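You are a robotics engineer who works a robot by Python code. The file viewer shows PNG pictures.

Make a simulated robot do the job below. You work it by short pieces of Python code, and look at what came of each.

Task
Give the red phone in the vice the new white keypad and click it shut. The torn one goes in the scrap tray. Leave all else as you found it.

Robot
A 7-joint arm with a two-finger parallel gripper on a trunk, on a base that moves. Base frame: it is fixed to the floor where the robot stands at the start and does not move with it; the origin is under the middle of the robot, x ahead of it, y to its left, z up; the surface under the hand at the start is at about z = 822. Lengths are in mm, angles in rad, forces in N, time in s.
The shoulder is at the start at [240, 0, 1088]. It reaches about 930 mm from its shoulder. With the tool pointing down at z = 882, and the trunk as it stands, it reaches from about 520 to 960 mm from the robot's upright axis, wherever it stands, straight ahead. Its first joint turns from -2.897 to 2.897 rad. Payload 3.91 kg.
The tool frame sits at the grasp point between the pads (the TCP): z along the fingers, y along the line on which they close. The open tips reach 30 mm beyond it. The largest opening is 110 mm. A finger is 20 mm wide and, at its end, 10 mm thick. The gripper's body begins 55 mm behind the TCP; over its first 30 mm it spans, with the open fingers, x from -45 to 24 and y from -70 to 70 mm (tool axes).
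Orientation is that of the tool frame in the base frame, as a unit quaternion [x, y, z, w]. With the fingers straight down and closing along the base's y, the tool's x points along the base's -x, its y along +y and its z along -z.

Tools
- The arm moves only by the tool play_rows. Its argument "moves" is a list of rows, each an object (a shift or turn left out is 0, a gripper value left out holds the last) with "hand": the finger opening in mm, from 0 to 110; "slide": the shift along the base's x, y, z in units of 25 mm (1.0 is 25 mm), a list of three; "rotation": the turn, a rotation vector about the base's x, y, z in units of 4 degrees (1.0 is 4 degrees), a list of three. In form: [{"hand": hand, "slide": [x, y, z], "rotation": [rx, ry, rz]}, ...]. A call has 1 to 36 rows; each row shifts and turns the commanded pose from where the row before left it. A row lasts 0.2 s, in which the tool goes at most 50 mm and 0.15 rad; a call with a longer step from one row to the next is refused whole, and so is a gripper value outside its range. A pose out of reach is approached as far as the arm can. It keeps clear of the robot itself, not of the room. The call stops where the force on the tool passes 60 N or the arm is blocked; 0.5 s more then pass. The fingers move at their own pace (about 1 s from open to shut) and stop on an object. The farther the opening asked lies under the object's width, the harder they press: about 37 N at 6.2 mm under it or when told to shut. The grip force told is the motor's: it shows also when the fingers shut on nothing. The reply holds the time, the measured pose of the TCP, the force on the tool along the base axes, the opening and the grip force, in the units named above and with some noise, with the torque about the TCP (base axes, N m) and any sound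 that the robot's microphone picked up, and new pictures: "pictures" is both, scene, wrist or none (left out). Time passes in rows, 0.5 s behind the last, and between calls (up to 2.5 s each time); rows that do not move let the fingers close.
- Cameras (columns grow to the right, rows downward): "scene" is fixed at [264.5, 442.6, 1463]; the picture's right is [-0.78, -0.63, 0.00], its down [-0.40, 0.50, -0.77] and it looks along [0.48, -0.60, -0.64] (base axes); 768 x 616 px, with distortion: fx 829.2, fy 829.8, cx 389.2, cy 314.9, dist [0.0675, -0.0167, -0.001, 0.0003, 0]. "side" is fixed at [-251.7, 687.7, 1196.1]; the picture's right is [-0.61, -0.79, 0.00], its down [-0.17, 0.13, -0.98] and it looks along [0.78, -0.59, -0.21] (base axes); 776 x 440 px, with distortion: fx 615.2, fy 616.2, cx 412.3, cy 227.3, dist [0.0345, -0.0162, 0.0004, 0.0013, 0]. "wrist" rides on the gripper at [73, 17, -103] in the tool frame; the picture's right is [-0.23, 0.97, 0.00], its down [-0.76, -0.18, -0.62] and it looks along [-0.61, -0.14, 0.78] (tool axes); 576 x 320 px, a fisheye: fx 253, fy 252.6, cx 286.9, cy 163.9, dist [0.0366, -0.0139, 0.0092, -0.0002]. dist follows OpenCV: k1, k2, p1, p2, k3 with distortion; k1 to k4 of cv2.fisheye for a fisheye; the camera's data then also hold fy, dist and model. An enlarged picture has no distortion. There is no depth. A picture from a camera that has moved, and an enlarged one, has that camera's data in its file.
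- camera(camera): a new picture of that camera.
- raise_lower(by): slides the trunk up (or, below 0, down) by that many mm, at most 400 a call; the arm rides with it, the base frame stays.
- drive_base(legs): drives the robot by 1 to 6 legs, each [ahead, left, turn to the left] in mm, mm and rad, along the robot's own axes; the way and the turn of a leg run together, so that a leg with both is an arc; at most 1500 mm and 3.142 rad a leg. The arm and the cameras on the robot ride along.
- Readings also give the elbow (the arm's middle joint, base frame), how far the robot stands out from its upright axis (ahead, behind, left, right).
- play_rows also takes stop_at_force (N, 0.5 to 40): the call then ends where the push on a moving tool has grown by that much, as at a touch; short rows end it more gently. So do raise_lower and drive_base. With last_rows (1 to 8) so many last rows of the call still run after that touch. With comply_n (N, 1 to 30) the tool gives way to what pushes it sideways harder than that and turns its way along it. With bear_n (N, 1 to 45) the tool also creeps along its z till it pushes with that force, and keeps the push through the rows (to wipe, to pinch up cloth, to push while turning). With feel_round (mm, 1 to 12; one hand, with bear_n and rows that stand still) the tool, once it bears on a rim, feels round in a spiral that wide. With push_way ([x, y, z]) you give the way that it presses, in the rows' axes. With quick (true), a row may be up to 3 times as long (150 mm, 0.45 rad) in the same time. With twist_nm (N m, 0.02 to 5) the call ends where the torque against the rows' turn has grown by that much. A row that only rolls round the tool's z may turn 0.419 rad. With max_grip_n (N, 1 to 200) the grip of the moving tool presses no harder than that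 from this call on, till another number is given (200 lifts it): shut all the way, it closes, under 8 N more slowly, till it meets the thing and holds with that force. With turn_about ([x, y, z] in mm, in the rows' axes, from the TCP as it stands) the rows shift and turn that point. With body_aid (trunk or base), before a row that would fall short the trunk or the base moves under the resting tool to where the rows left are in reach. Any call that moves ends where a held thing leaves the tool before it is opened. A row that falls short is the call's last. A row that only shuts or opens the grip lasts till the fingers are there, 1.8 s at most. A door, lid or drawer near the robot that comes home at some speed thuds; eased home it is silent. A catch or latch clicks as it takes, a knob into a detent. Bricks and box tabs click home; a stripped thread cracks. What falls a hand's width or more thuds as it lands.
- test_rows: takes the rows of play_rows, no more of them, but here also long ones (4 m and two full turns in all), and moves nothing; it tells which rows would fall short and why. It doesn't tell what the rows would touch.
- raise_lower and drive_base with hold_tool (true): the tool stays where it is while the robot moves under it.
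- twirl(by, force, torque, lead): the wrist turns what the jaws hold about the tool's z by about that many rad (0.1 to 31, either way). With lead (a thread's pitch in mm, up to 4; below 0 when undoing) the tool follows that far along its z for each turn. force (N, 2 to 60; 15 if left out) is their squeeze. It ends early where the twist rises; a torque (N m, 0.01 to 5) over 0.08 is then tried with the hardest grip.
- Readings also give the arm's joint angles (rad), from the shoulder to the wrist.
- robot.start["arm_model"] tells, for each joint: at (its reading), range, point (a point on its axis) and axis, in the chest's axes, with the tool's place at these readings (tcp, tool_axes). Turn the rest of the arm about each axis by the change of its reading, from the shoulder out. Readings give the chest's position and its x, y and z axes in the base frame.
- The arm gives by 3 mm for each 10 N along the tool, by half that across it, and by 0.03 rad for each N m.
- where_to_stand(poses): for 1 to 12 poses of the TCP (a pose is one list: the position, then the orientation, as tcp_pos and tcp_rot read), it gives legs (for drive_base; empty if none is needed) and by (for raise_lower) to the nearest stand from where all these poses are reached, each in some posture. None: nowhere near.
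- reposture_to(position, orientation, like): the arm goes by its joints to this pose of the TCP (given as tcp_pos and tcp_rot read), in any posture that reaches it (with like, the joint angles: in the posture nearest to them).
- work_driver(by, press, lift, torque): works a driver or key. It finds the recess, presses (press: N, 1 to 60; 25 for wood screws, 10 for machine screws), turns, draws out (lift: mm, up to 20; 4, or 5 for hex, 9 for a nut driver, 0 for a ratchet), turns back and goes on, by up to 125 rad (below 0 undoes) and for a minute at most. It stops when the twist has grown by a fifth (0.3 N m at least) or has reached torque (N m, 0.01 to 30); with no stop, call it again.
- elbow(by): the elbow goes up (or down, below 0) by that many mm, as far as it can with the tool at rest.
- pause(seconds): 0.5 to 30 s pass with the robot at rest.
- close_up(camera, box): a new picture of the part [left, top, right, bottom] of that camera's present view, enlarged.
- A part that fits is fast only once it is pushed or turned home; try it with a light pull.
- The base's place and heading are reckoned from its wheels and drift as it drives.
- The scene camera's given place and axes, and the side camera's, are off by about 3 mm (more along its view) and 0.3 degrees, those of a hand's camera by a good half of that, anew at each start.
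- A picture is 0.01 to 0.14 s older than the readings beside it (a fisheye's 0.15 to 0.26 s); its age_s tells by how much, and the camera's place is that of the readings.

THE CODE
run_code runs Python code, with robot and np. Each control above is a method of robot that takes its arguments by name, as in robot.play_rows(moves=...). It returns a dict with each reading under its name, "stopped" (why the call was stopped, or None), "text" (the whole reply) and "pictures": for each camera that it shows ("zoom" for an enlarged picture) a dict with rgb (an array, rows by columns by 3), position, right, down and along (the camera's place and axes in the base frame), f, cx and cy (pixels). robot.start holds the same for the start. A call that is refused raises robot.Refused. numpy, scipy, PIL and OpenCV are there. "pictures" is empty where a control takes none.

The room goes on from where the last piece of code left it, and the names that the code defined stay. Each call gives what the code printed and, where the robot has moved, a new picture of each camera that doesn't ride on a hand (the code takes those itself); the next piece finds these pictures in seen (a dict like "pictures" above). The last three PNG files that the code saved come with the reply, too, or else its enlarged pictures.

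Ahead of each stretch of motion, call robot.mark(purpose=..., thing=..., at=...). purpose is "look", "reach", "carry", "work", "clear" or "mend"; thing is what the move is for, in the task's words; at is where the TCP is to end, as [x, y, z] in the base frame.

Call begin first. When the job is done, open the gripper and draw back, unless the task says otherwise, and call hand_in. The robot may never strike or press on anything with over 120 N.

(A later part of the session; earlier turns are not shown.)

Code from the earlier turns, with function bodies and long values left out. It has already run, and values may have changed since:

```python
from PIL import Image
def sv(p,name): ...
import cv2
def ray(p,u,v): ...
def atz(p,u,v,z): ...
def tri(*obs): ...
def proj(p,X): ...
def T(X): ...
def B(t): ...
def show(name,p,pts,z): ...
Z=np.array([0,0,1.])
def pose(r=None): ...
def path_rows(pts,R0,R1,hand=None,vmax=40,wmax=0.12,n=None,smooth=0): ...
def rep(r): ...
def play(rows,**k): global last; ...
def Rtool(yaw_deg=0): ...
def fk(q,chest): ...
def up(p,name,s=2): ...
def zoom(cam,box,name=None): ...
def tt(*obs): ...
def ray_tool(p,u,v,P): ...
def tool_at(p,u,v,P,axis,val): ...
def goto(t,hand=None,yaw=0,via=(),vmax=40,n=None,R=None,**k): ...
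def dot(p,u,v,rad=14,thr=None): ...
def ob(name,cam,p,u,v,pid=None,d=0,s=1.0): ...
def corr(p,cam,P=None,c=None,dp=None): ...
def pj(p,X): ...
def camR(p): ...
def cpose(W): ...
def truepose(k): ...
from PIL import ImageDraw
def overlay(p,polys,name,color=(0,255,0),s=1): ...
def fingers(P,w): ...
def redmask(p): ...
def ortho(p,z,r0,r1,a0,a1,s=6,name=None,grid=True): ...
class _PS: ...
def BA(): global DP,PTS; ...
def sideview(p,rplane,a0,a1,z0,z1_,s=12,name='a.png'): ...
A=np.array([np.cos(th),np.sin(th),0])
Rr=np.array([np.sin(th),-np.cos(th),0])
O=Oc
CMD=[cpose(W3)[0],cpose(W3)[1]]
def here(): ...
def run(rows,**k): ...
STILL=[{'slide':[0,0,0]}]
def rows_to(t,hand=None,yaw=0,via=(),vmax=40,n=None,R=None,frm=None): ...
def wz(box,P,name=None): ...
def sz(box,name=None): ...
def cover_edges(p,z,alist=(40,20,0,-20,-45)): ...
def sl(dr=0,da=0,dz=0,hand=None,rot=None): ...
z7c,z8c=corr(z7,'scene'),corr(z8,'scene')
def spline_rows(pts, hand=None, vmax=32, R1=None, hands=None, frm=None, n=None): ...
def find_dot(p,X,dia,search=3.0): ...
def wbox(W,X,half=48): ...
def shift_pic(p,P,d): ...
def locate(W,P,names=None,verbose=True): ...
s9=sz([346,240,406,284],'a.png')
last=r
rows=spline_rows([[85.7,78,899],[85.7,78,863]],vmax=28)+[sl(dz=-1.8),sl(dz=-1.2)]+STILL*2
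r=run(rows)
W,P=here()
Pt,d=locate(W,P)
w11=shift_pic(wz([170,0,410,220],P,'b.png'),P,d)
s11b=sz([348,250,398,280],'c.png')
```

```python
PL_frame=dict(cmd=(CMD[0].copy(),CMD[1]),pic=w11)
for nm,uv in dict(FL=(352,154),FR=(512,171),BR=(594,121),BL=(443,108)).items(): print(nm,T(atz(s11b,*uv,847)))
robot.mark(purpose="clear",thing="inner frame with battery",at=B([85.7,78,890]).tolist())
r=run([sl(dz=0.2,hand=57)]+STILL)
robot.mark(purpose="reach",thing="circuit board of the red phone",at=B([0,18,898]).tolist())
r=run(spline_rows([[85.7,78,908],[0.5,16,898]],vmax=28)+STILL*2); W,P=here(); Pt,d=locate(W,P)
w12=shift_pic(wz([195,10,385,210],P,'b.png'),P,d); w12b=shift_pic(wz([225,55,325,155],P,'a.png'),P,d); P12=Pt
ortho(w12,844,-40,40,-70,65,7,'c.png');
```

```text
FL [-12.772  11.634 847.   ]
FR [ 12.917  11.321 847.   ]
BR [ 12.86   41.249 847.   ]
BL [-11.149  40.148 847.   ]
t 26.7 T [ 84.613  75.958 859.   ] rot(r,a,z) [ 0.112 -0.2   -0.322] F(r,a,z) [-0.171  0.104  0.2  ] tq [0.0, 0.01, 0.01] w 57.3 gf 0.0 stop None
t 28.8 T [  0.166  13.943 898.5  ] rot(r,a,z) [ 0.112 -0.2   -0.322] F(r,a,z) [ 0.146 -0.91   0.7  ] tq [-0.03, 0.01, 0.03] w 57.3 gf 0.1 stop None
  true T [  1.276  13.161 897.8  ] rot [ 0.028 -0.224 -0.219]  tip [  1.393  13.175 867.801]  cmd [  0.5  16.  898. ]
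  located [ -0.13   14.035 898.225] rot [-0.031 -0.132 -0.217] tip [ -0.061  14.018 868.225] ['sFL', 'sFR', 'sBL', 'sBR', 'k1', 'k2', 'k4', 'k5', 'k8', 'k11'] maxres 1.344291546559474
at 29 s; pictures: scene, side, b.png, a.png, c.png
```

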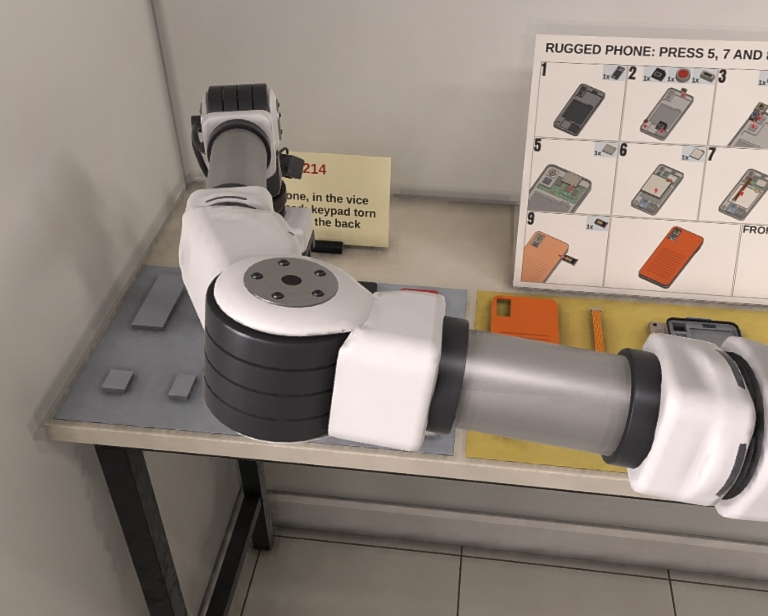

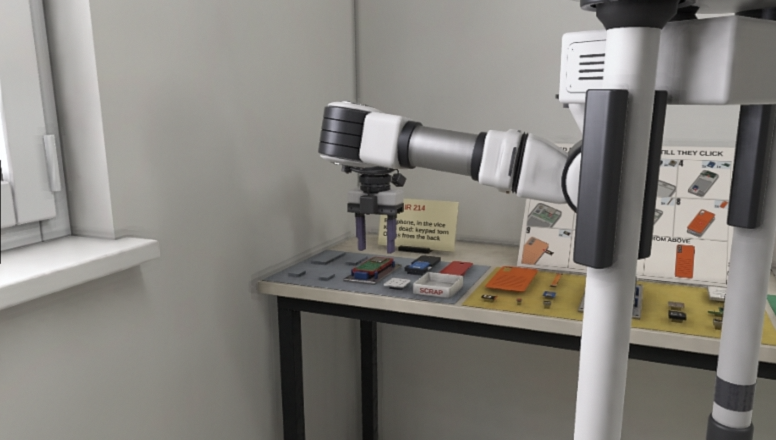

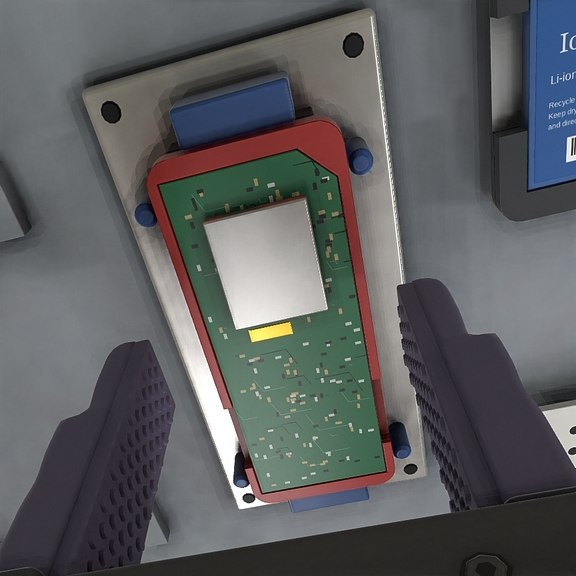

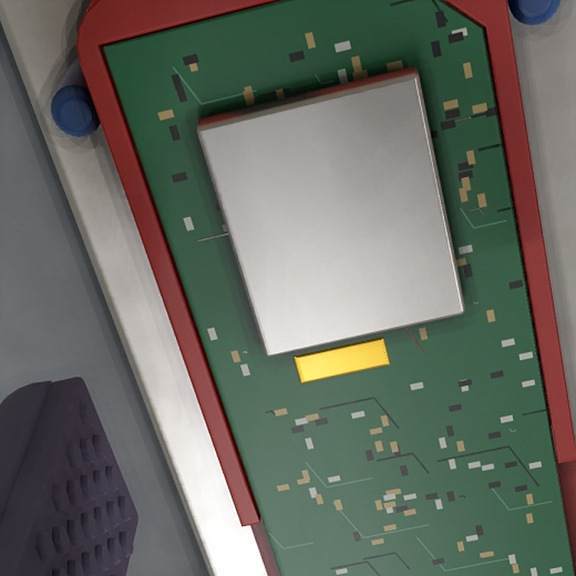

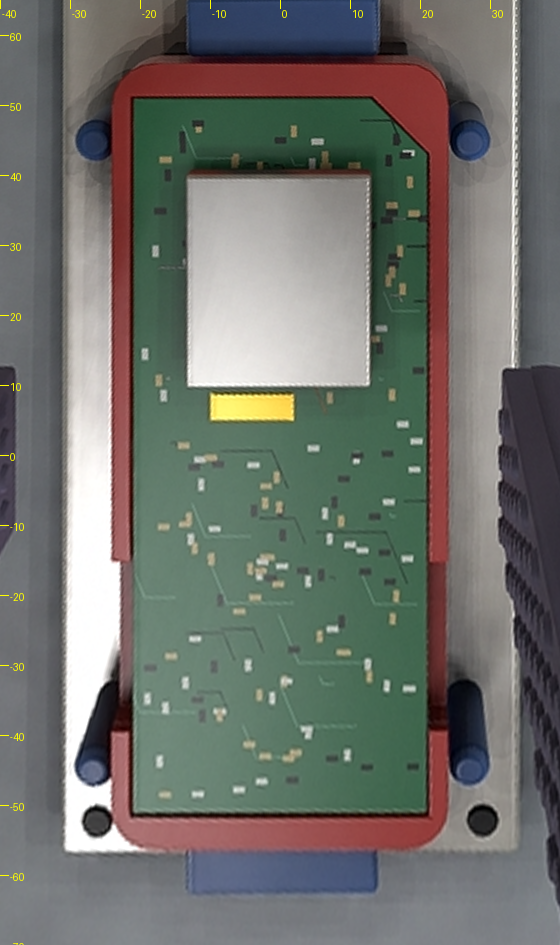

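```python
print('canFL',tt((s11b,352,154),(w12b,268,354)))
print('canFR',tt((s11b,512,171),(w12b,463,313)))
print('canBR',tt((s11b,593,121),(w12b,415,76)))
print('canBL',tt((s11b,443,108),(w12b,199,128)))
print('gold FR',tt((s11b,430,194),(w12b,389,364)),'gold FL',tt((s11b,351,187),(w12b,301,382)))
print('notch top R outer',tt((s11b,508,242),(w12,380,379)))
s12=sz([358,253,394,274],'a.png')
sideview(s12,13,-10,50,838,852,18,'b.png')
sideview(s12,21,-50,0,834,850,20,'c.png')
```

```text
canFL (array([-12.598,  11.391, 847.06 ]), [0.06, 0.06])
canFR (array([ 12.819,  11.258, 847.029]), [0.12, 0.12])
canBR (array([ 12.811,  40.693, 847.15 ]), [0.12, 0.12])
canBL (array([-12.042,  40.869, 846.879]), [0.53, 0.53])
gold FR (array([  2.254,   5.149, 844.189]), [0.36, 0.36]) gold FL (array([ -9.942,   5.018, 844.001]), [0.04, 0.04])
notch top R outer (array([ 23.862, -15.183, 844.438]), [0.19, 0.19])
at 29 s; pictures: a.png, b.png, c.png
```

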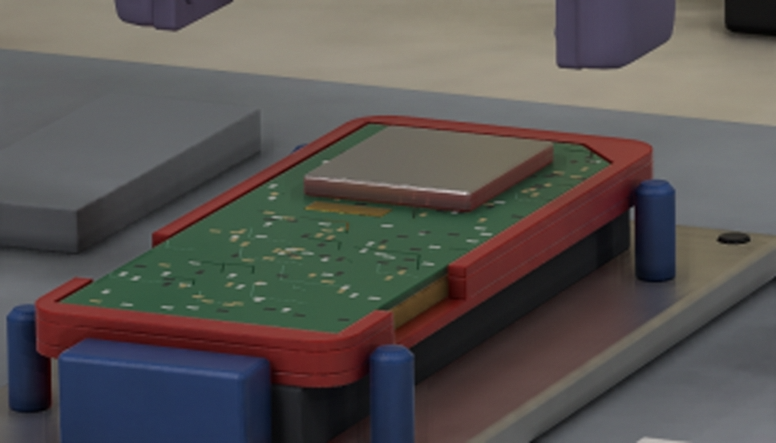

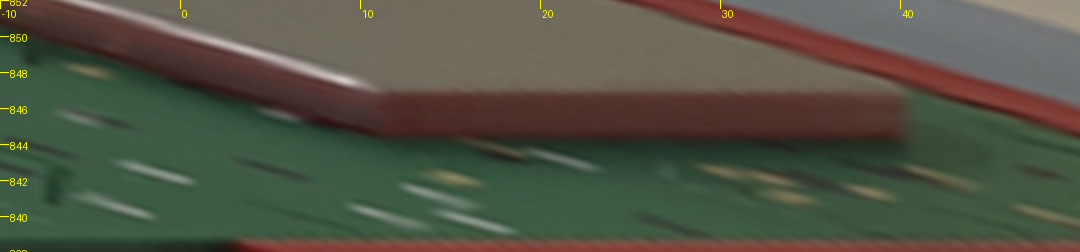

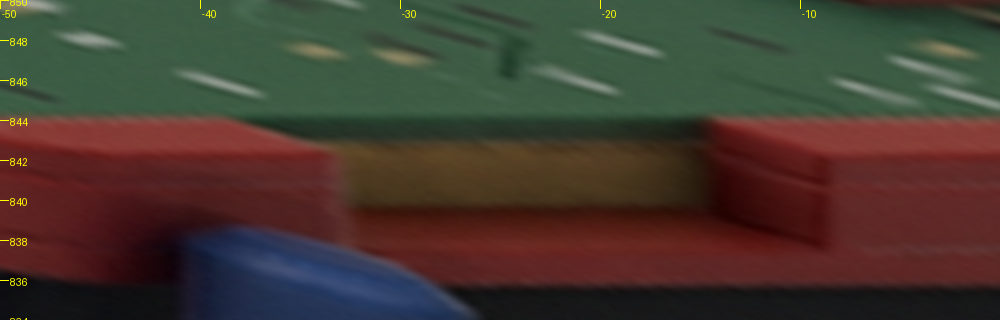

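```python
rows=spline_rows([[0.6,23.3,890],[0.6,23.3,876]],hand=33,vmax=9)+[sl(dz=-1.1),sl(dz=-0.6)]+STILL*2
r=run(rows); W,P=here(); Pt,d=locate(W,P)
s13=sz([358,248,400,276],'a.png'); w13=shift_pic(wz([195,10,385,210],P,'b.png'),P,d)
```

```text
t 30.7 T [ -1.113  21.998 874.9  ] rot(r,a,z) [ 0.112 -0.2   -0.322] F(r,a,z) [ 0.099 -0.413 -0.1  ] tq [-0.01, -0.03, -0.01] w 33.3 gf 0.1 stop None
  true T [ -0.708  21.554 874.13 ] rot [-0.056 -0.146 -0.168]  tip [ -0.632  21.524 844.13 ]  cmd [  0.6  23.3 874.3]
  located [ -1.015  21.454 874.325] rot [-0.055 -0.15  -0.209] tip [ -0.937  21.425 844.325] ['sBL', 'sBR'] maxres 0.30172859161987436
at 31 s; pictures: scene, side, a.png, b.png
```

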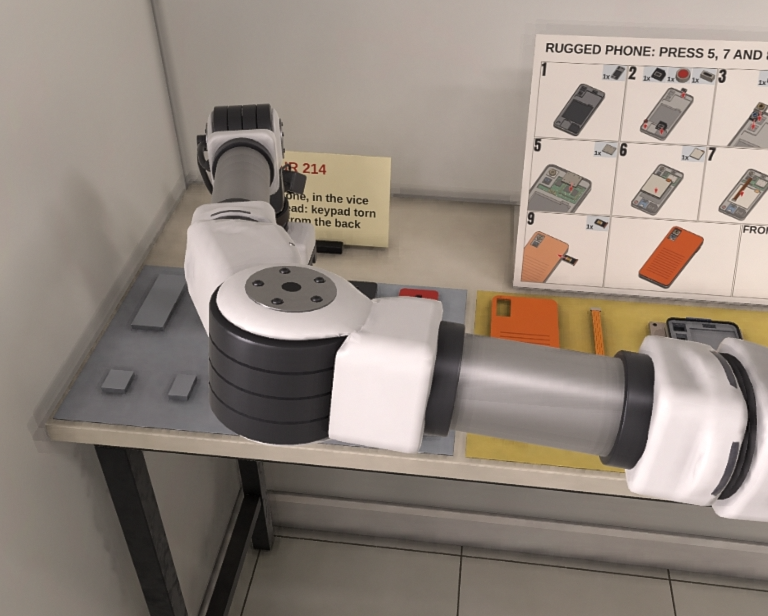

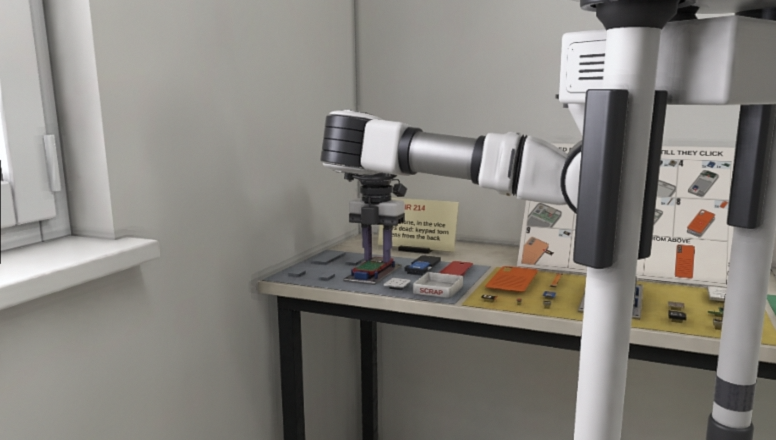

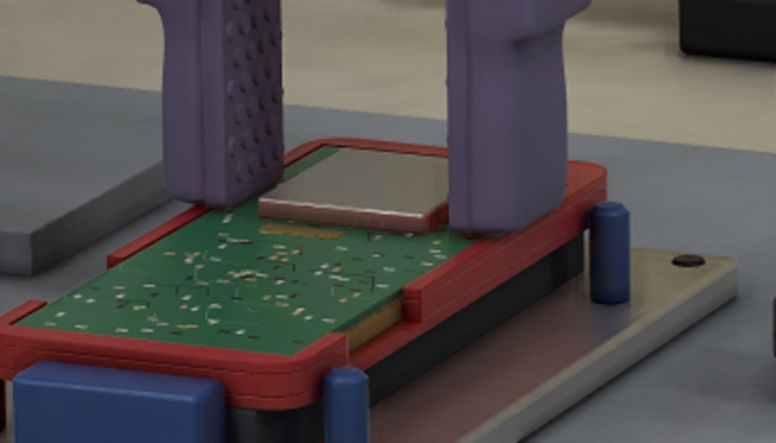

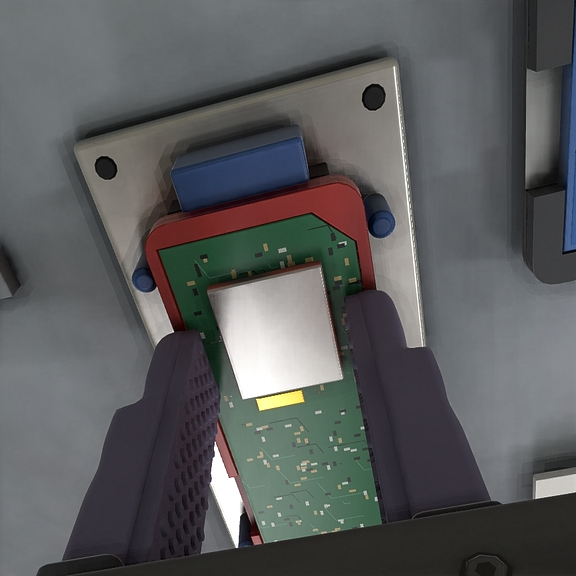

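```python
r=run([sl(1.0,0,0,hand=30),sl(hand=17)]+STILL*3); W,P=here(); Pt,d=locate(W,P)
G_board=dict(cmd=(CMD[0].copy(),CMD[1]),pic=shift_pic(wz([195,10,385,210],P,'b.png'),P,d),P=Pt,r=last)
if 23<last['grip_width']<27:
    robot.mark(purpose="carry",thing="circuit board of the red phone",at=B([0,22,892]).tolist())
    r=run([sl(dz=1.5)]*3+[sl(dz=4.5)]*3,stop_at_force=15)
    r=robot.pause(seconds=0.5); last=r; rep(r)
    W,P=here(); Pt,d=locate(W,P); s14=sz([346,240,406,284],'a.png'); w14=shift_pic(wz([195,10,385,210],P,'c.png'),P,d)
```

```text
t 32.2 T [  0.933  20.744 875.   ] rot(r,a,z) [ 0.056 -0.1   -0.066] F(r,a,z) [-0.754  0.11  -0.6  ] tq [-0.01, -0.04, 0.02] w 25.1 gf 36.5 stop None
  true T [  0.469  22.009 874.665] rot [-0.058 -0.033 -0.138]  tip [  0.487  21.978 844.665]  cmd [  1.6  23.3 874.3]
  located [  0.271  21.543 874.517] rot [-0.063 -0.037 -0.163] tip [  0.29   21.51  844.517] ['sBL', 'sBR'] maxres 0.20625910095668593
t 33.9 T [  0.243  22.106 892.2  ] rot(r,a,z) [-0.044 -0.156 -0.066] F(r,a,z) [ 0.393 -0.124 -0.3  ] tq [-0.02, 0.04, -0.02] w 25.1 gf 36.4 stop None
t 34.4 T [  0.328  22.054 892.5  ] rot(r,a,z) [ 0.056 -0.1   -0.166] F(r,a,z) [ 0.077  0.891 -0.7  ] tq [-0.01, 0.0, 0.0] w 25.1 gf 36.3 stop None
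  true T [  1.421  20.955 892.598] rot [ 0.036 -0.195 -0.136]  tip [  1.523  20.974 862.598]  cmd [  1.6  23.3 892.3]
  located [  0.598  21.798 892.428] rot [ 0.035 -0.198 -0.162] tip [  0.702  21.816 862.428] ['sBL', 'sBR', 'k0', 'k1', 'k2', 'k3', 'k4', 'k5'] maxres 0.12381555065005703
at 34 s; pictures: scene, side, b.png, a.png, c.png
```

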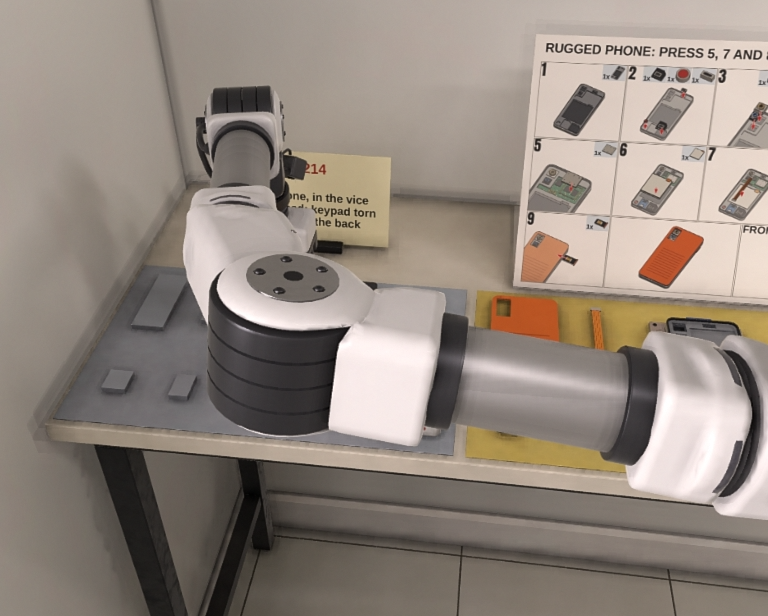

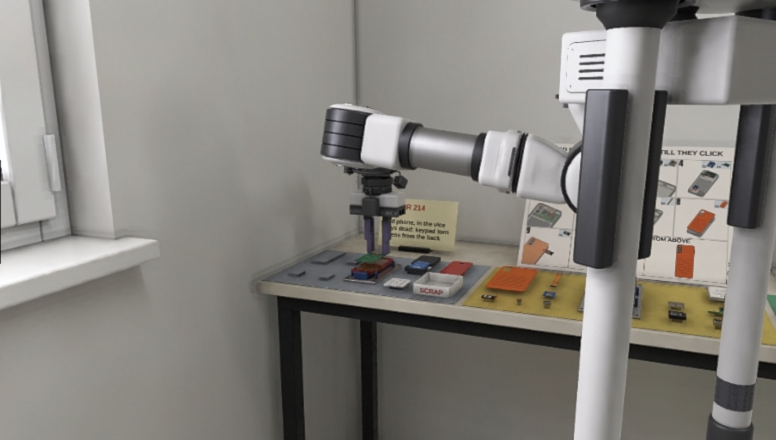

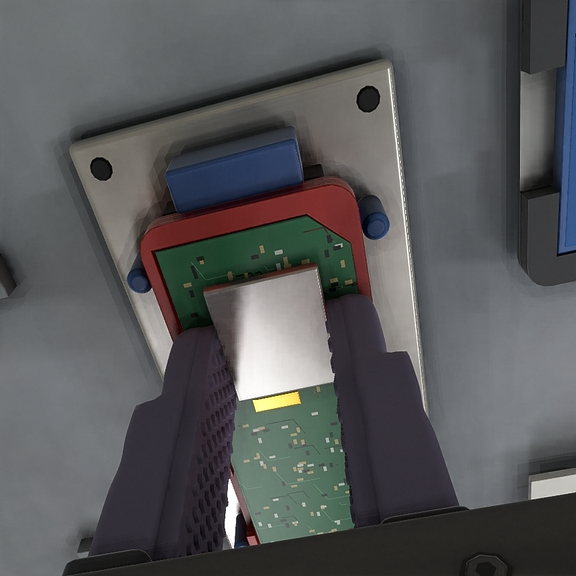

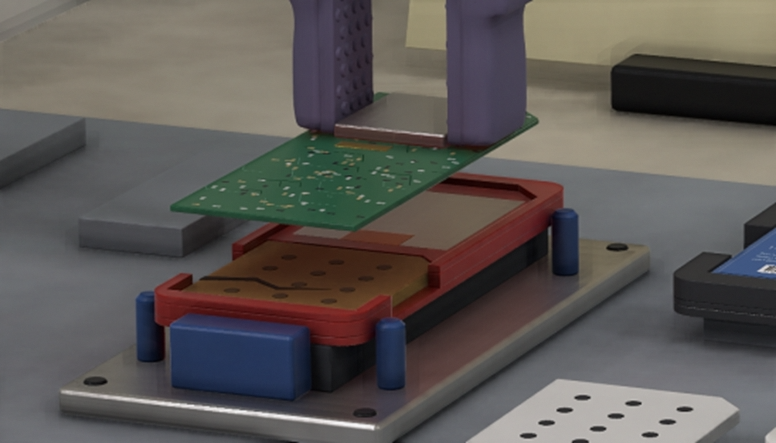

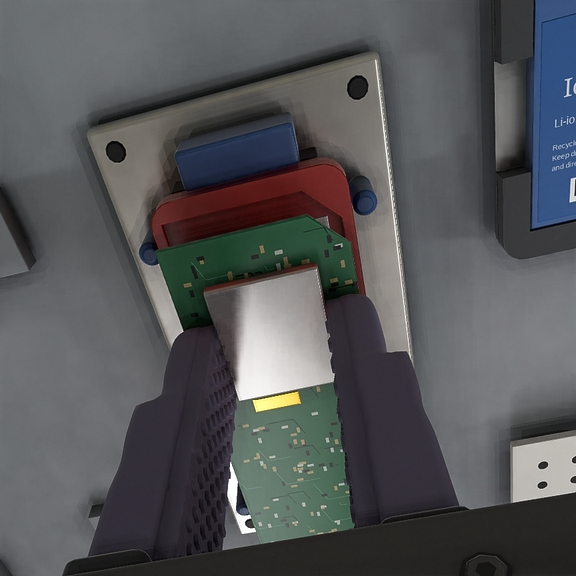

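```python
robot.mark(purpose="carry",thing="circuit board of the red phone",at=B([-77.8,90,859.4]).tolist())
rows=spline_rows([[-76.8,91,893],[-76.8,91,862]],vmax=28)+[sl(dz=-1.8),sl(dz=-1.1)]+STILL*2
t=robot.test_rows(moves=rows)['text']; print(t)
if t.startswith('every'):
    r=run(rows); W,P=here(); Pt,d=locate(W,P)
    w15=shift_pic(wz([170,0,410,220],P,'b.png'),P,d); s15=sz([325,235,395,285],'a.png'); s15b=sz([348,250,398,280],'c.png')
```

```text
every row is in reach
t 36.7 T [-76.678  89.885 860.6  ] rot(r,a,z) [ 0.056 -0.1   -0.166] F(r,a,z) [-0.099  0.413  1.9  ] tq [0.01, 0.04, 0.01] w 25.1 gf 36.2 stop None
  true T [-77.656  89.147 860.074] rot [-0.083 -0.113 -0.168]  tip [-77.597  89.103 830.074]  cmd [-76.8  91.  859.1]
  located [-77.422  89.642 860.311] rot [-0.081 -0.136 -0.18 ] tip [-77.351  89.599 830.311] ['sBL', 'sBR'] maxres 0.20789948158037982
at 37 s; pictures: scene, side, b.png, a.png, c.png
```

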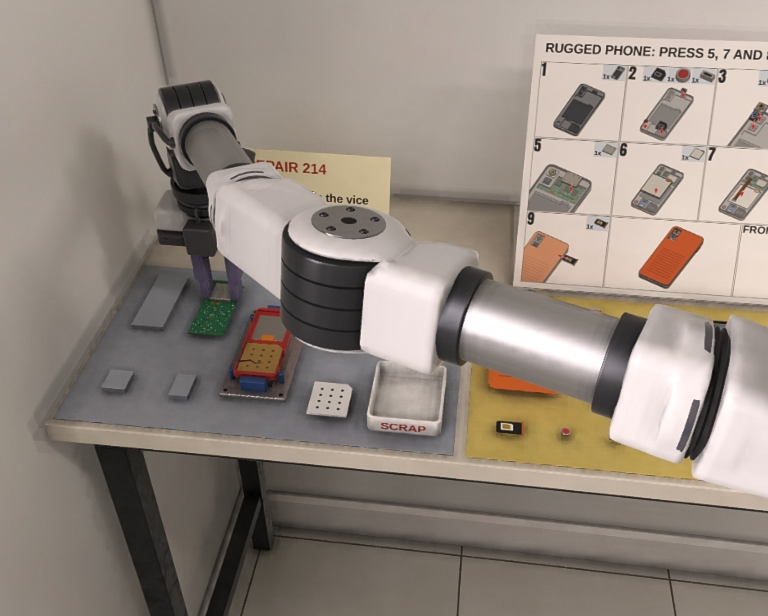

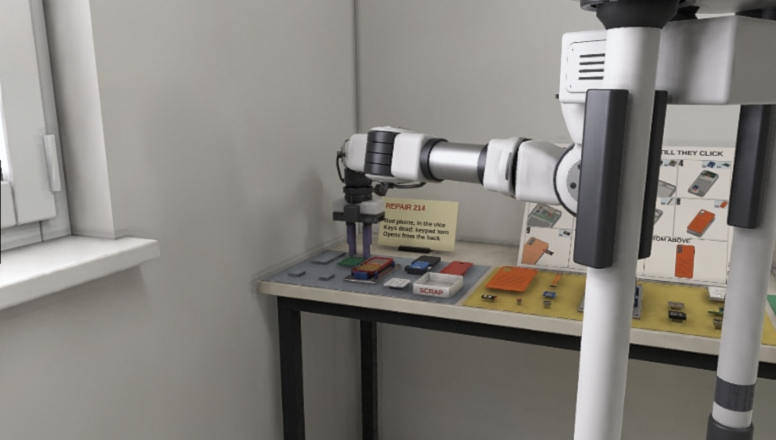

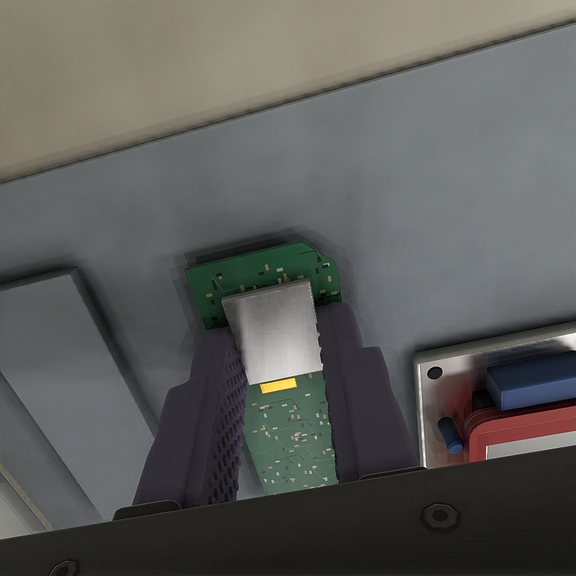

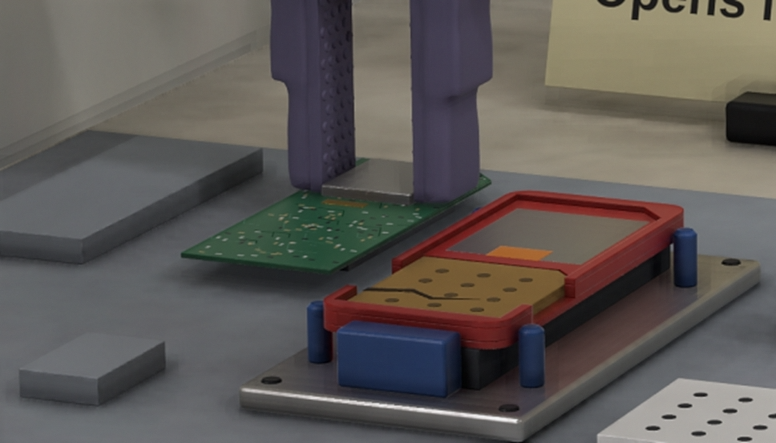

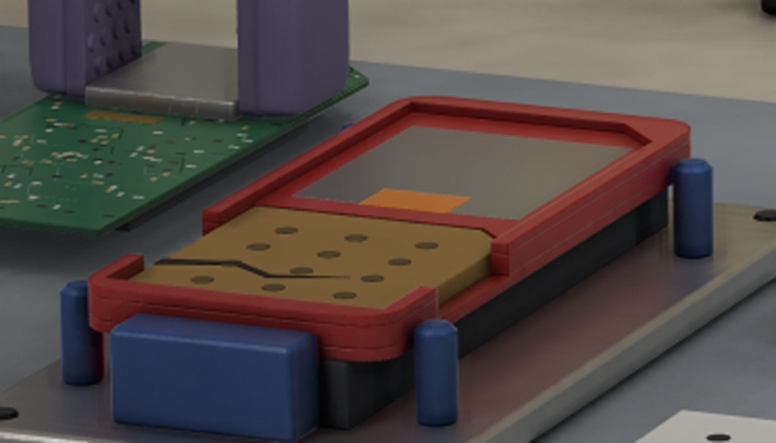

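```python
PL_board=dict(cmd=(CMD[0].copy(),CMD[1]),pic=w15,P=Pt)
sc15=corr(zoom('scene',[215,300,315,400],'a.png'),'scene')
robot.mark(purpose="clear",thing="circuit board of the red phone",at=B([-77,91,885]).tolist())
r=run([sl(dz=0.4,hand=34)]+STILL)
robot.mark(purpose="reach",thing="torn keypad",at=B([0,-27.3,871]).tolist())
rows=spline_rows([[-76.8,91,903],[0.8,-26,903],[0.8,-26,884]],vmax=28)
for i,row in enumerate(rows):
    if i>=2: row['hand']=51.
r=run(rows+STILL*2); W,P=here(); Pt,d=locate(W,P)
w16=shift_pic(wz([190,0,380,190],P,'b.png'),P,d); w16b=shift_pic(wz([225,55,345,175],P),P,d); P16=Pt
ortho(w16b,842.9,-35,35,-62,10,12,'c.png');
```

```text
t 37.5 T [-76.626  89.97  860.1  ] rot(r,a,z) [ 0.     0.    -0.166] F(r,a,z) [0.437 0.905 1.2  ] tq [0.0, 0.01, -0.01] w 33.8 gf 0.6 stop None
t 40.0 T [  0.153 -27.802 884.4  ] rot(r,a,z) [ 0.056 -0.1   -0.166] F(r,a,z) [ 0.256 -0.157 -0.2  ] tq [-0.01, 0.0, -0.01] w 50.9 gf 0.1 stop None
  true T [  1.099 -27.843 884.654] rot [ 0.001 -0.157 -0.098]  tip [  1.181 -27.842 854.654]  cmd [  0.8 -26.  884. ]
  located [ -0.212 -28.034 884.389] rot [ 0.001 -0.088 -0.035] tip [ -0.166 -28.034 854.389] ['sFL', 'k0', 'k1', 'k2', 'k3', 'k4', 'k5', 'k6', 'k7', 'k8', 'k9', 'k10', 'k11'] maxres 0.46266991297936133
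at 40 s; pictures: scene, side, a.png, b.png, c.png
```

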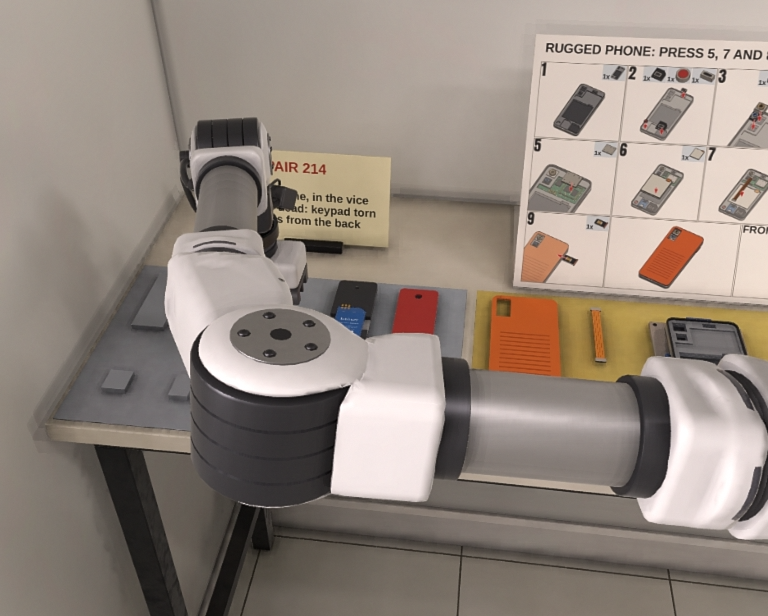

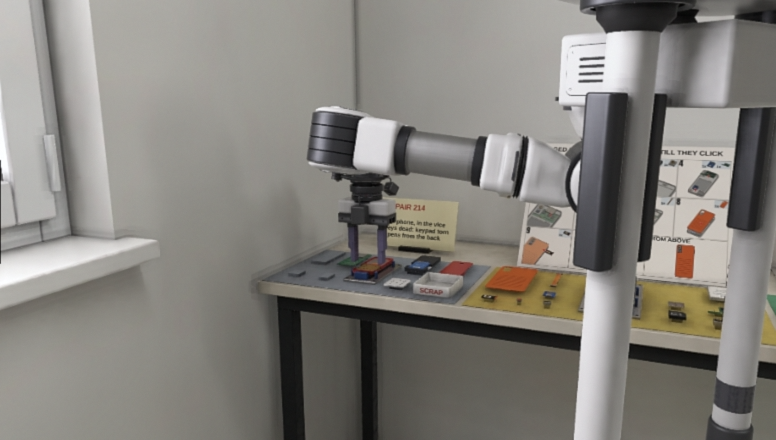

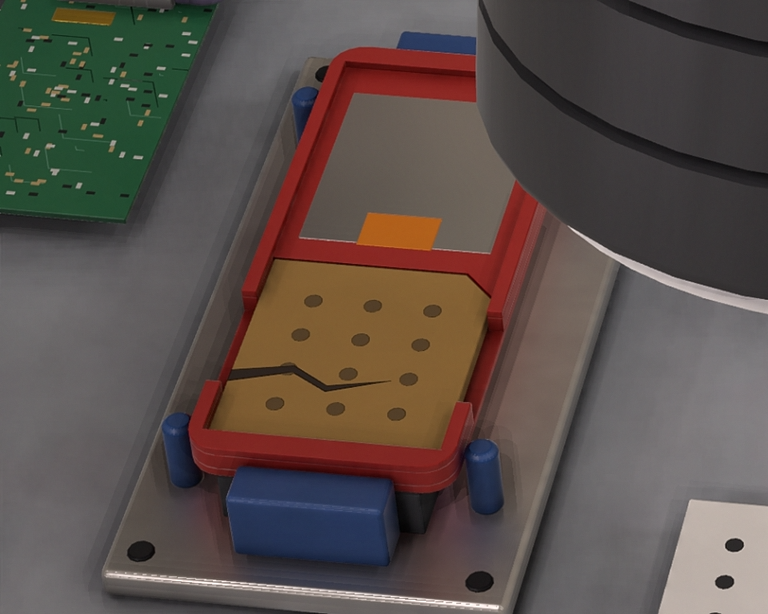

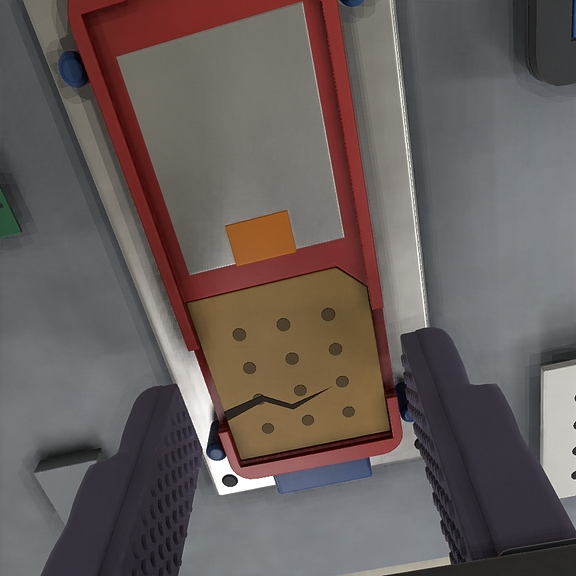

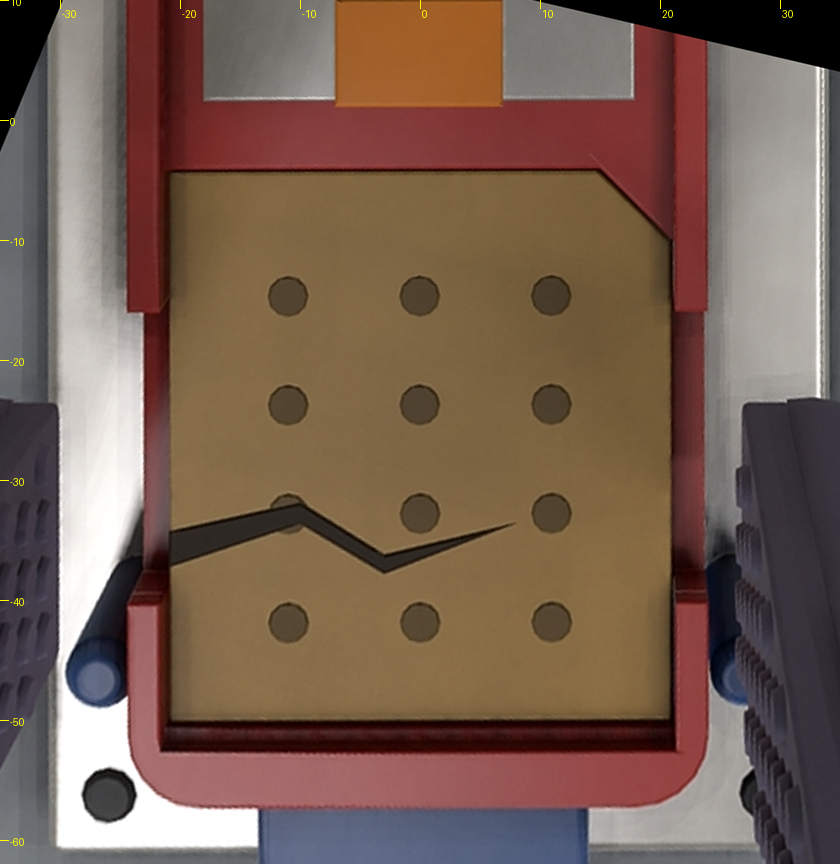

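```python
OLD=[]
for a in(-14.6,-23.7,-32.7,-41.8):
    for r_ in(-11,0,11):
        f=find_dot(w16b,B([r_,a,842.9]),3.3); 
        if f: OLD.append(f[1][1])
print(np.array(OLD).round(2).tolist())
print([T(PTS['k%d'%i])[:2].round(2).tolist() for i in range(12)])
rows=spline_rows([[1.0,-25.2,871.3]],vmax=6)+[sl(dz=-1.2)]+STILL*2
r=run(rows); W,P=here(); Pt,d=locate(W,P)
s17=sz([348,250,398,280],'a.png'); w17=shift_pic(wz([190,0,380,190],P,'b.png'),P,d)
```

```text
[[-11.03, -14.65], [-0.06, -14.62], [10.92, -14.59], [-11.0, -23.72], [-0.05, -23.69], [10.93, -23.64], [-0.01, -32.68], [10.93, -32.71], [-10.98, -41.86], [-0.01, -41.8], [10.95, -41.78]]
[[73.97, -57.57], [84.99, -57.58], [96.0, -57.58], [73.94, -66.7], [84.99, -66.7], [96.0, -66.7], [73.95, -75.83], [84.98, -75.82], [95.99, -75.82], [73.95, -84.93], [84.97, -84.92], [95.99, -84.95]]
t 41.5 T [  0.697 -28.253 869.4  ] rot(r,a,z) [-0.044 -0.156 -0.166] F(r,a,z) [ 0.27  -0.517  0.   ] tq [0.0, 0.01, 0.02] w 50.9 gf 0.0 stop None
  true T [ -0.618 -27.754 870.45 ] rot [-0.15  -0.147 -0.288]  tip [ -0.541 -27.833 840.45 ]  cmd [  1.  -25.2 870.1]
  located [ -0.319 -27.389 870.462] rot [-0.138 -0.055 -0.09 ] tip [ -0.29  -27.462 840.462] ['sFL', 'k0', 'k1', 'k2', 'k3', 'k4', 'k5', 'k6', 'k7', 'k8', 'k9', 'k10', 'k11'] maxres 0.7288160876434936
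at 42 s; pictures: scene, side, a.png, b.png
```

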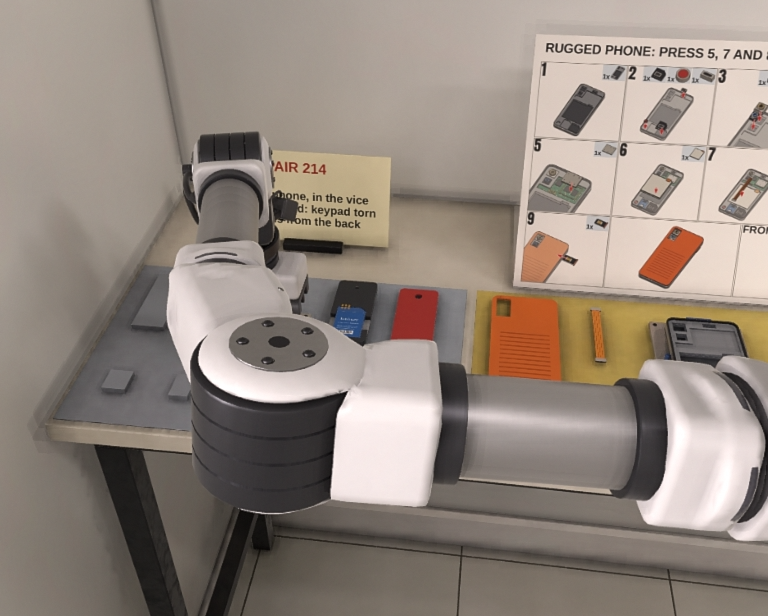

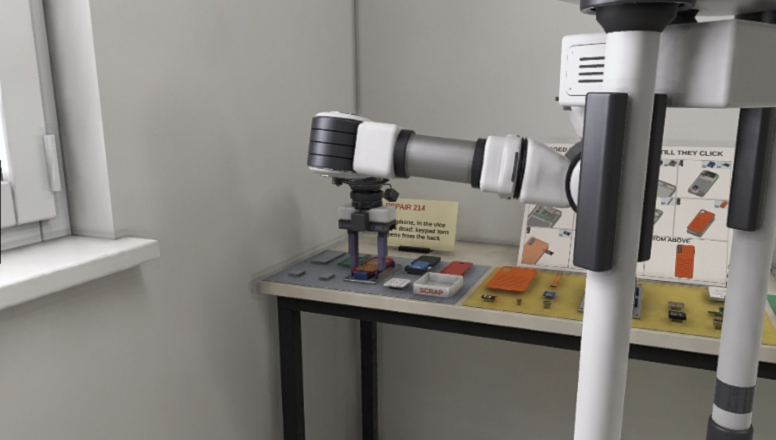

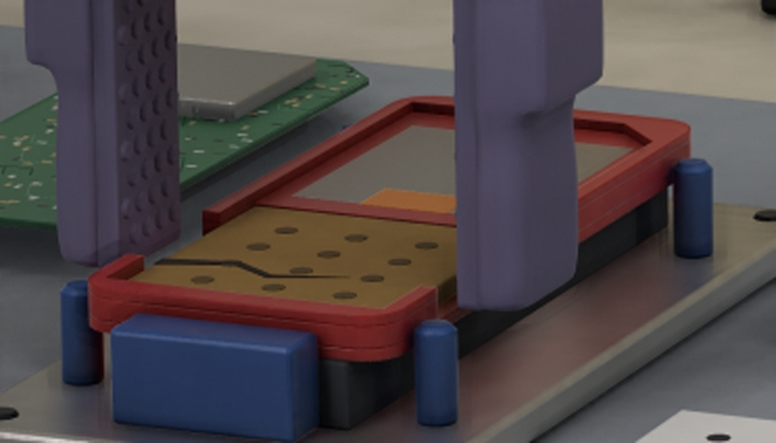

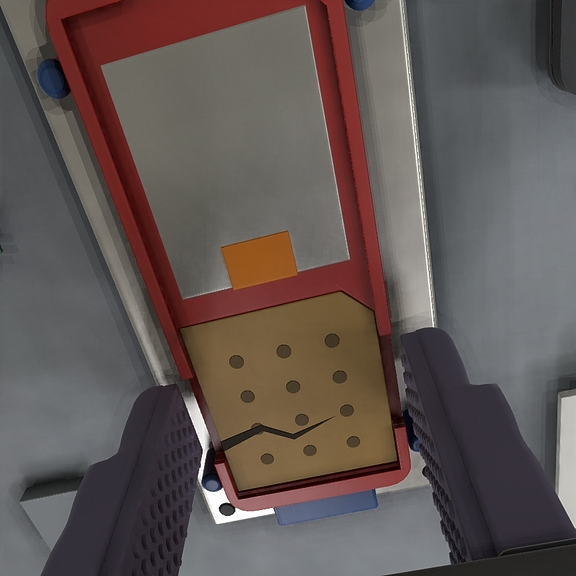

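```python
r=run([sl(0.2,0.2,0,hand=47),sl(hand=34)]+STILL*3); W,P=here(); Pt,d=locate(W,P)
G_old=dict(cmd=(CMD[0].copy(),CMD[1]),pic=shift_pic(wz([190,0,380,190],P,'b.png'),P,d),P=Pt,r=last)
if 39<last['grip_width']<43:
    robot.mark(purpose="carry",thing="torn keypad",at=B([166,-57,862]).tolist())
    r=run([sl(dz=1.5)]*3+[sl(dz=4.5)]*3,stop_at_force=15)
    s18=sz([346,240,406,284],'a.png')
```

```text
t 42.9 T [  0.717 -28.03  869.3  ] rot(r,a,z) [-0.044 -0.156 -0.166] F(r,a,z) [ 0.245 -1.323  0.3  ] tq [0.03, 0.0, -0.01] w 40.6 gf 36.7 stop None
  true T [ -0.66  -27.44  870.388] rot [-0.179 -0.146 -0.309]  tip [ -0.584 -27.534 840.388]  cmd [  1.2 -25.  870.1]
  located [ -0.37  -27.076 870.388] rot [-0.173 -0.068 -0.149] tip [ -0.334 -27.166 840.389] ['sFL', 'k0', 'k1', 'k2', 'k3', 'k4', 'k5', 'k6', 'k7', 'k8', 'k9', 'k10', 'k11'] maxres 0.6388973060620724
t 44.5 T [  1.22 -27.4  889.  ] rot(r,a,z) [-0.044 -0.156 -0.166] F(r,a,z) [-0.446  0.038  0.1  ] tq [0.01, -0.01, 0.03] w 40.6 gf 36.4 stop None
at 45 s; pictures: scene, side, b.png, a.png
```

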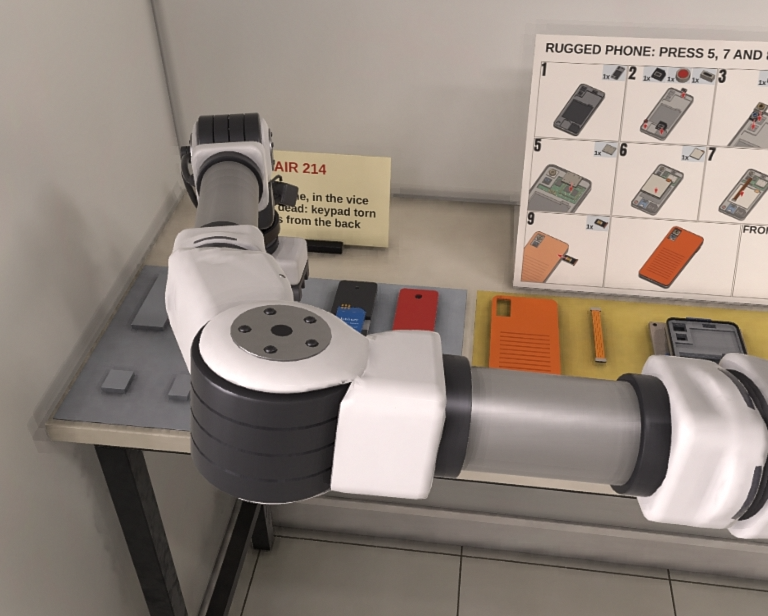

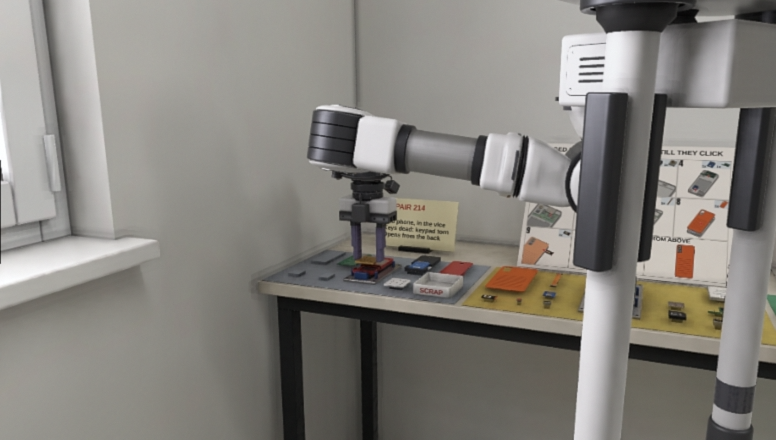

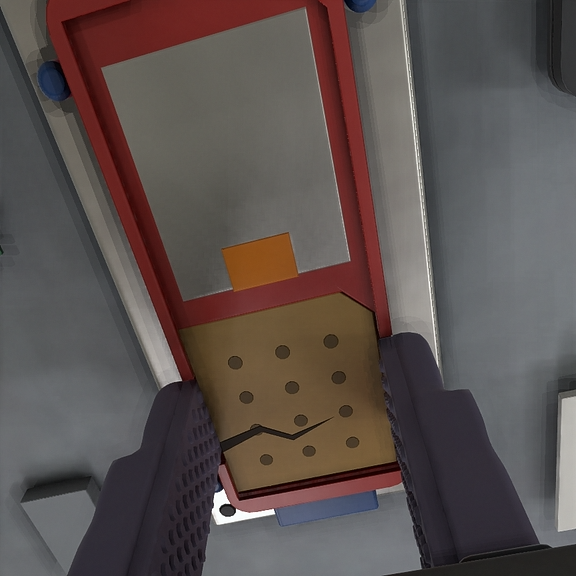

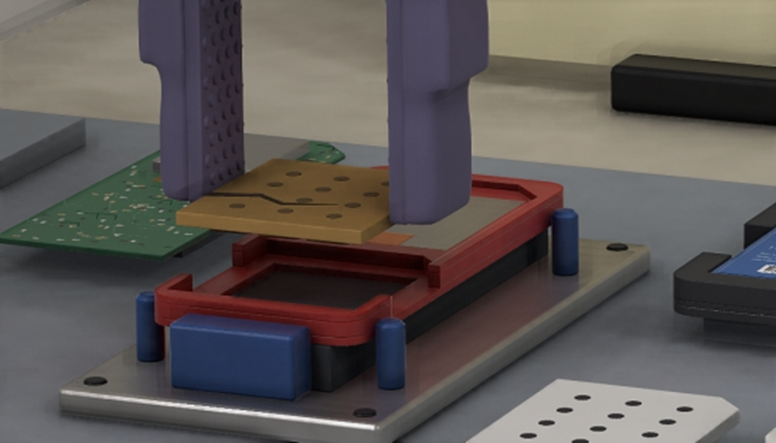

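```python
W,P=here(); Pt,d=locate(W,P)
wt=shift_pic(wz([400,40,560,200],P),P,d)
ortho(z8c,843,120,215,-108,-5,7,'a.png'); ortho(wt,843,120,215,-108,-5,7,'b.png')
# finger outline seen from the side
def frontview(p,aplane,r0,r1,z0,z1_,s=10,name='a.png'):
    rr=np.arange(r0,r1,1/s); zz=np.arange(z1_,z0,-1/s); RR,ZZ=np.meshgrid(rr,zz)
    X=O+aplane*A+RR[...,None]*Rr+ZZ[...,None]*Z-p['position']
    zc=X@p['along']; u=p['cx']+p['f']*(X@p['right'])/zc; v=p['cy']+p['f']*(X@p['down'])/zc
    I=Image.fromarray(cv2.remap(np.asarray(p['rgb']).astype(np.uint8),u.astype(np.float32),v.astype(np.float32),cv2.INTER_CUBIC)); dd=ImageDraw.Draw(I)
    for g in range(int(np.ceil(r0/5))*5,int(r1)+1,5):
        x=(g-r0)*s; dd.line([(x,0),(x,8)],fill=(255,255,0)); dd.text((x+2,8),str(g),fill=(255,255,0))
    for g in range(int(np.ceil(z0/2))*2,int(z1_)+1,2):
        y=(z1_-g)*s; dd.line([(0,y),(8,y)],fill=(255,255,0)); dd.text((10,y-4),str(g),fill=(255,255,0))
    I.save(name)
frontview(s18,-37,-45,45,850,895,10,'c.png')
```

```text
true T [  1.785 -26.318 888.533] rot [ 0.03  -0.098 -0.173]  tip [  1.837 -26.302 858.533]  cmd [  1.2 -25.  888.1]
  located [  1.217 -26.852 886.169] rot [ 0.035 -0.009 -0.056] tip [  1.222 -26.833 856.169] ['sFL', 'k0', 'k1', 'k2', 'k3', 'k4', 'k5', 'k6', 'k7', 'k8', 'k9', 'k10', 'k11'] maxres 0.5951456308470747
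at 45 s; pictures: a.png, b.png, c.png
```

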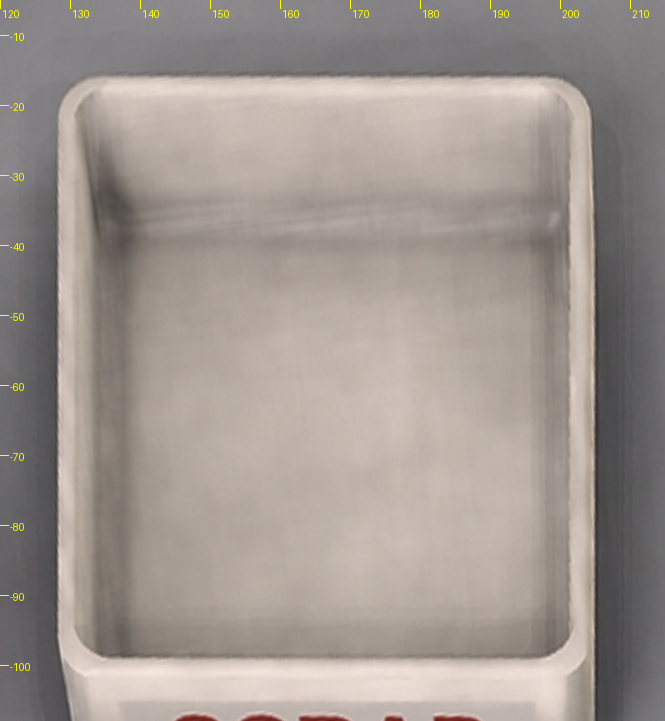

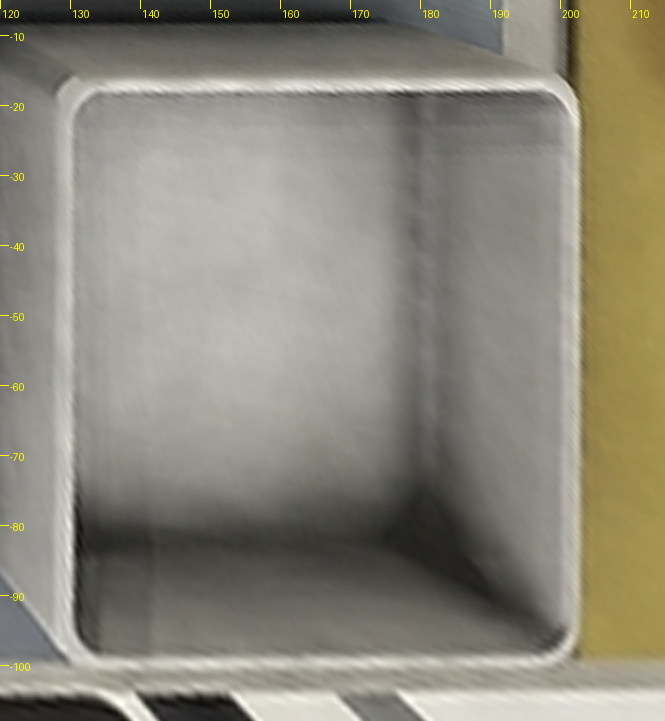

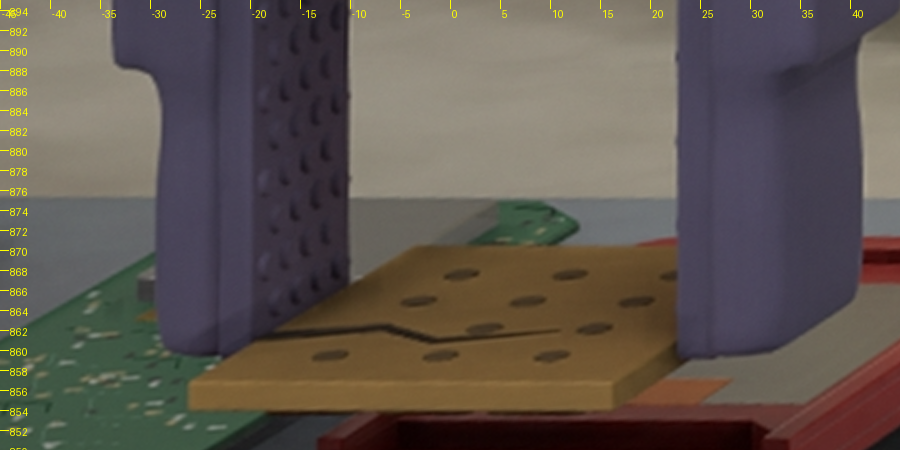

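```python
rows=spline_rows([[166.3,-56,897],[166.3,-56,878]],vmax=32)
rows2=path_rows([B([166.3,-56,878]),B([166.3,-56,857])],CMD[1],CMD[1],vmax=8)
r=run(rows+rows2+STILL); W,P=here()
s19=sz([400,255,480,305],'a.png'); w19=wz([170,0,410,220],P,'b.png')
```

```text
t 47.4 T [166.478 -57.245 858.7  ] rot(r,a,z) [-0.144 -0.212 -0.166] F(r,a,z) [ 0.586 -1.532  1.3  ] tq [0.07, 0.05, 0.01] w 40.6 gf 37.0 stop None
  true T [166.729 -57.033 856.297] rot [-0.127 -0.228 -0.141]  tip [166.848 -57.099 826.298]  cmd [166.3 -56.  857. ]
at 47 s; pictures: scene, side, a.png, b.png
```

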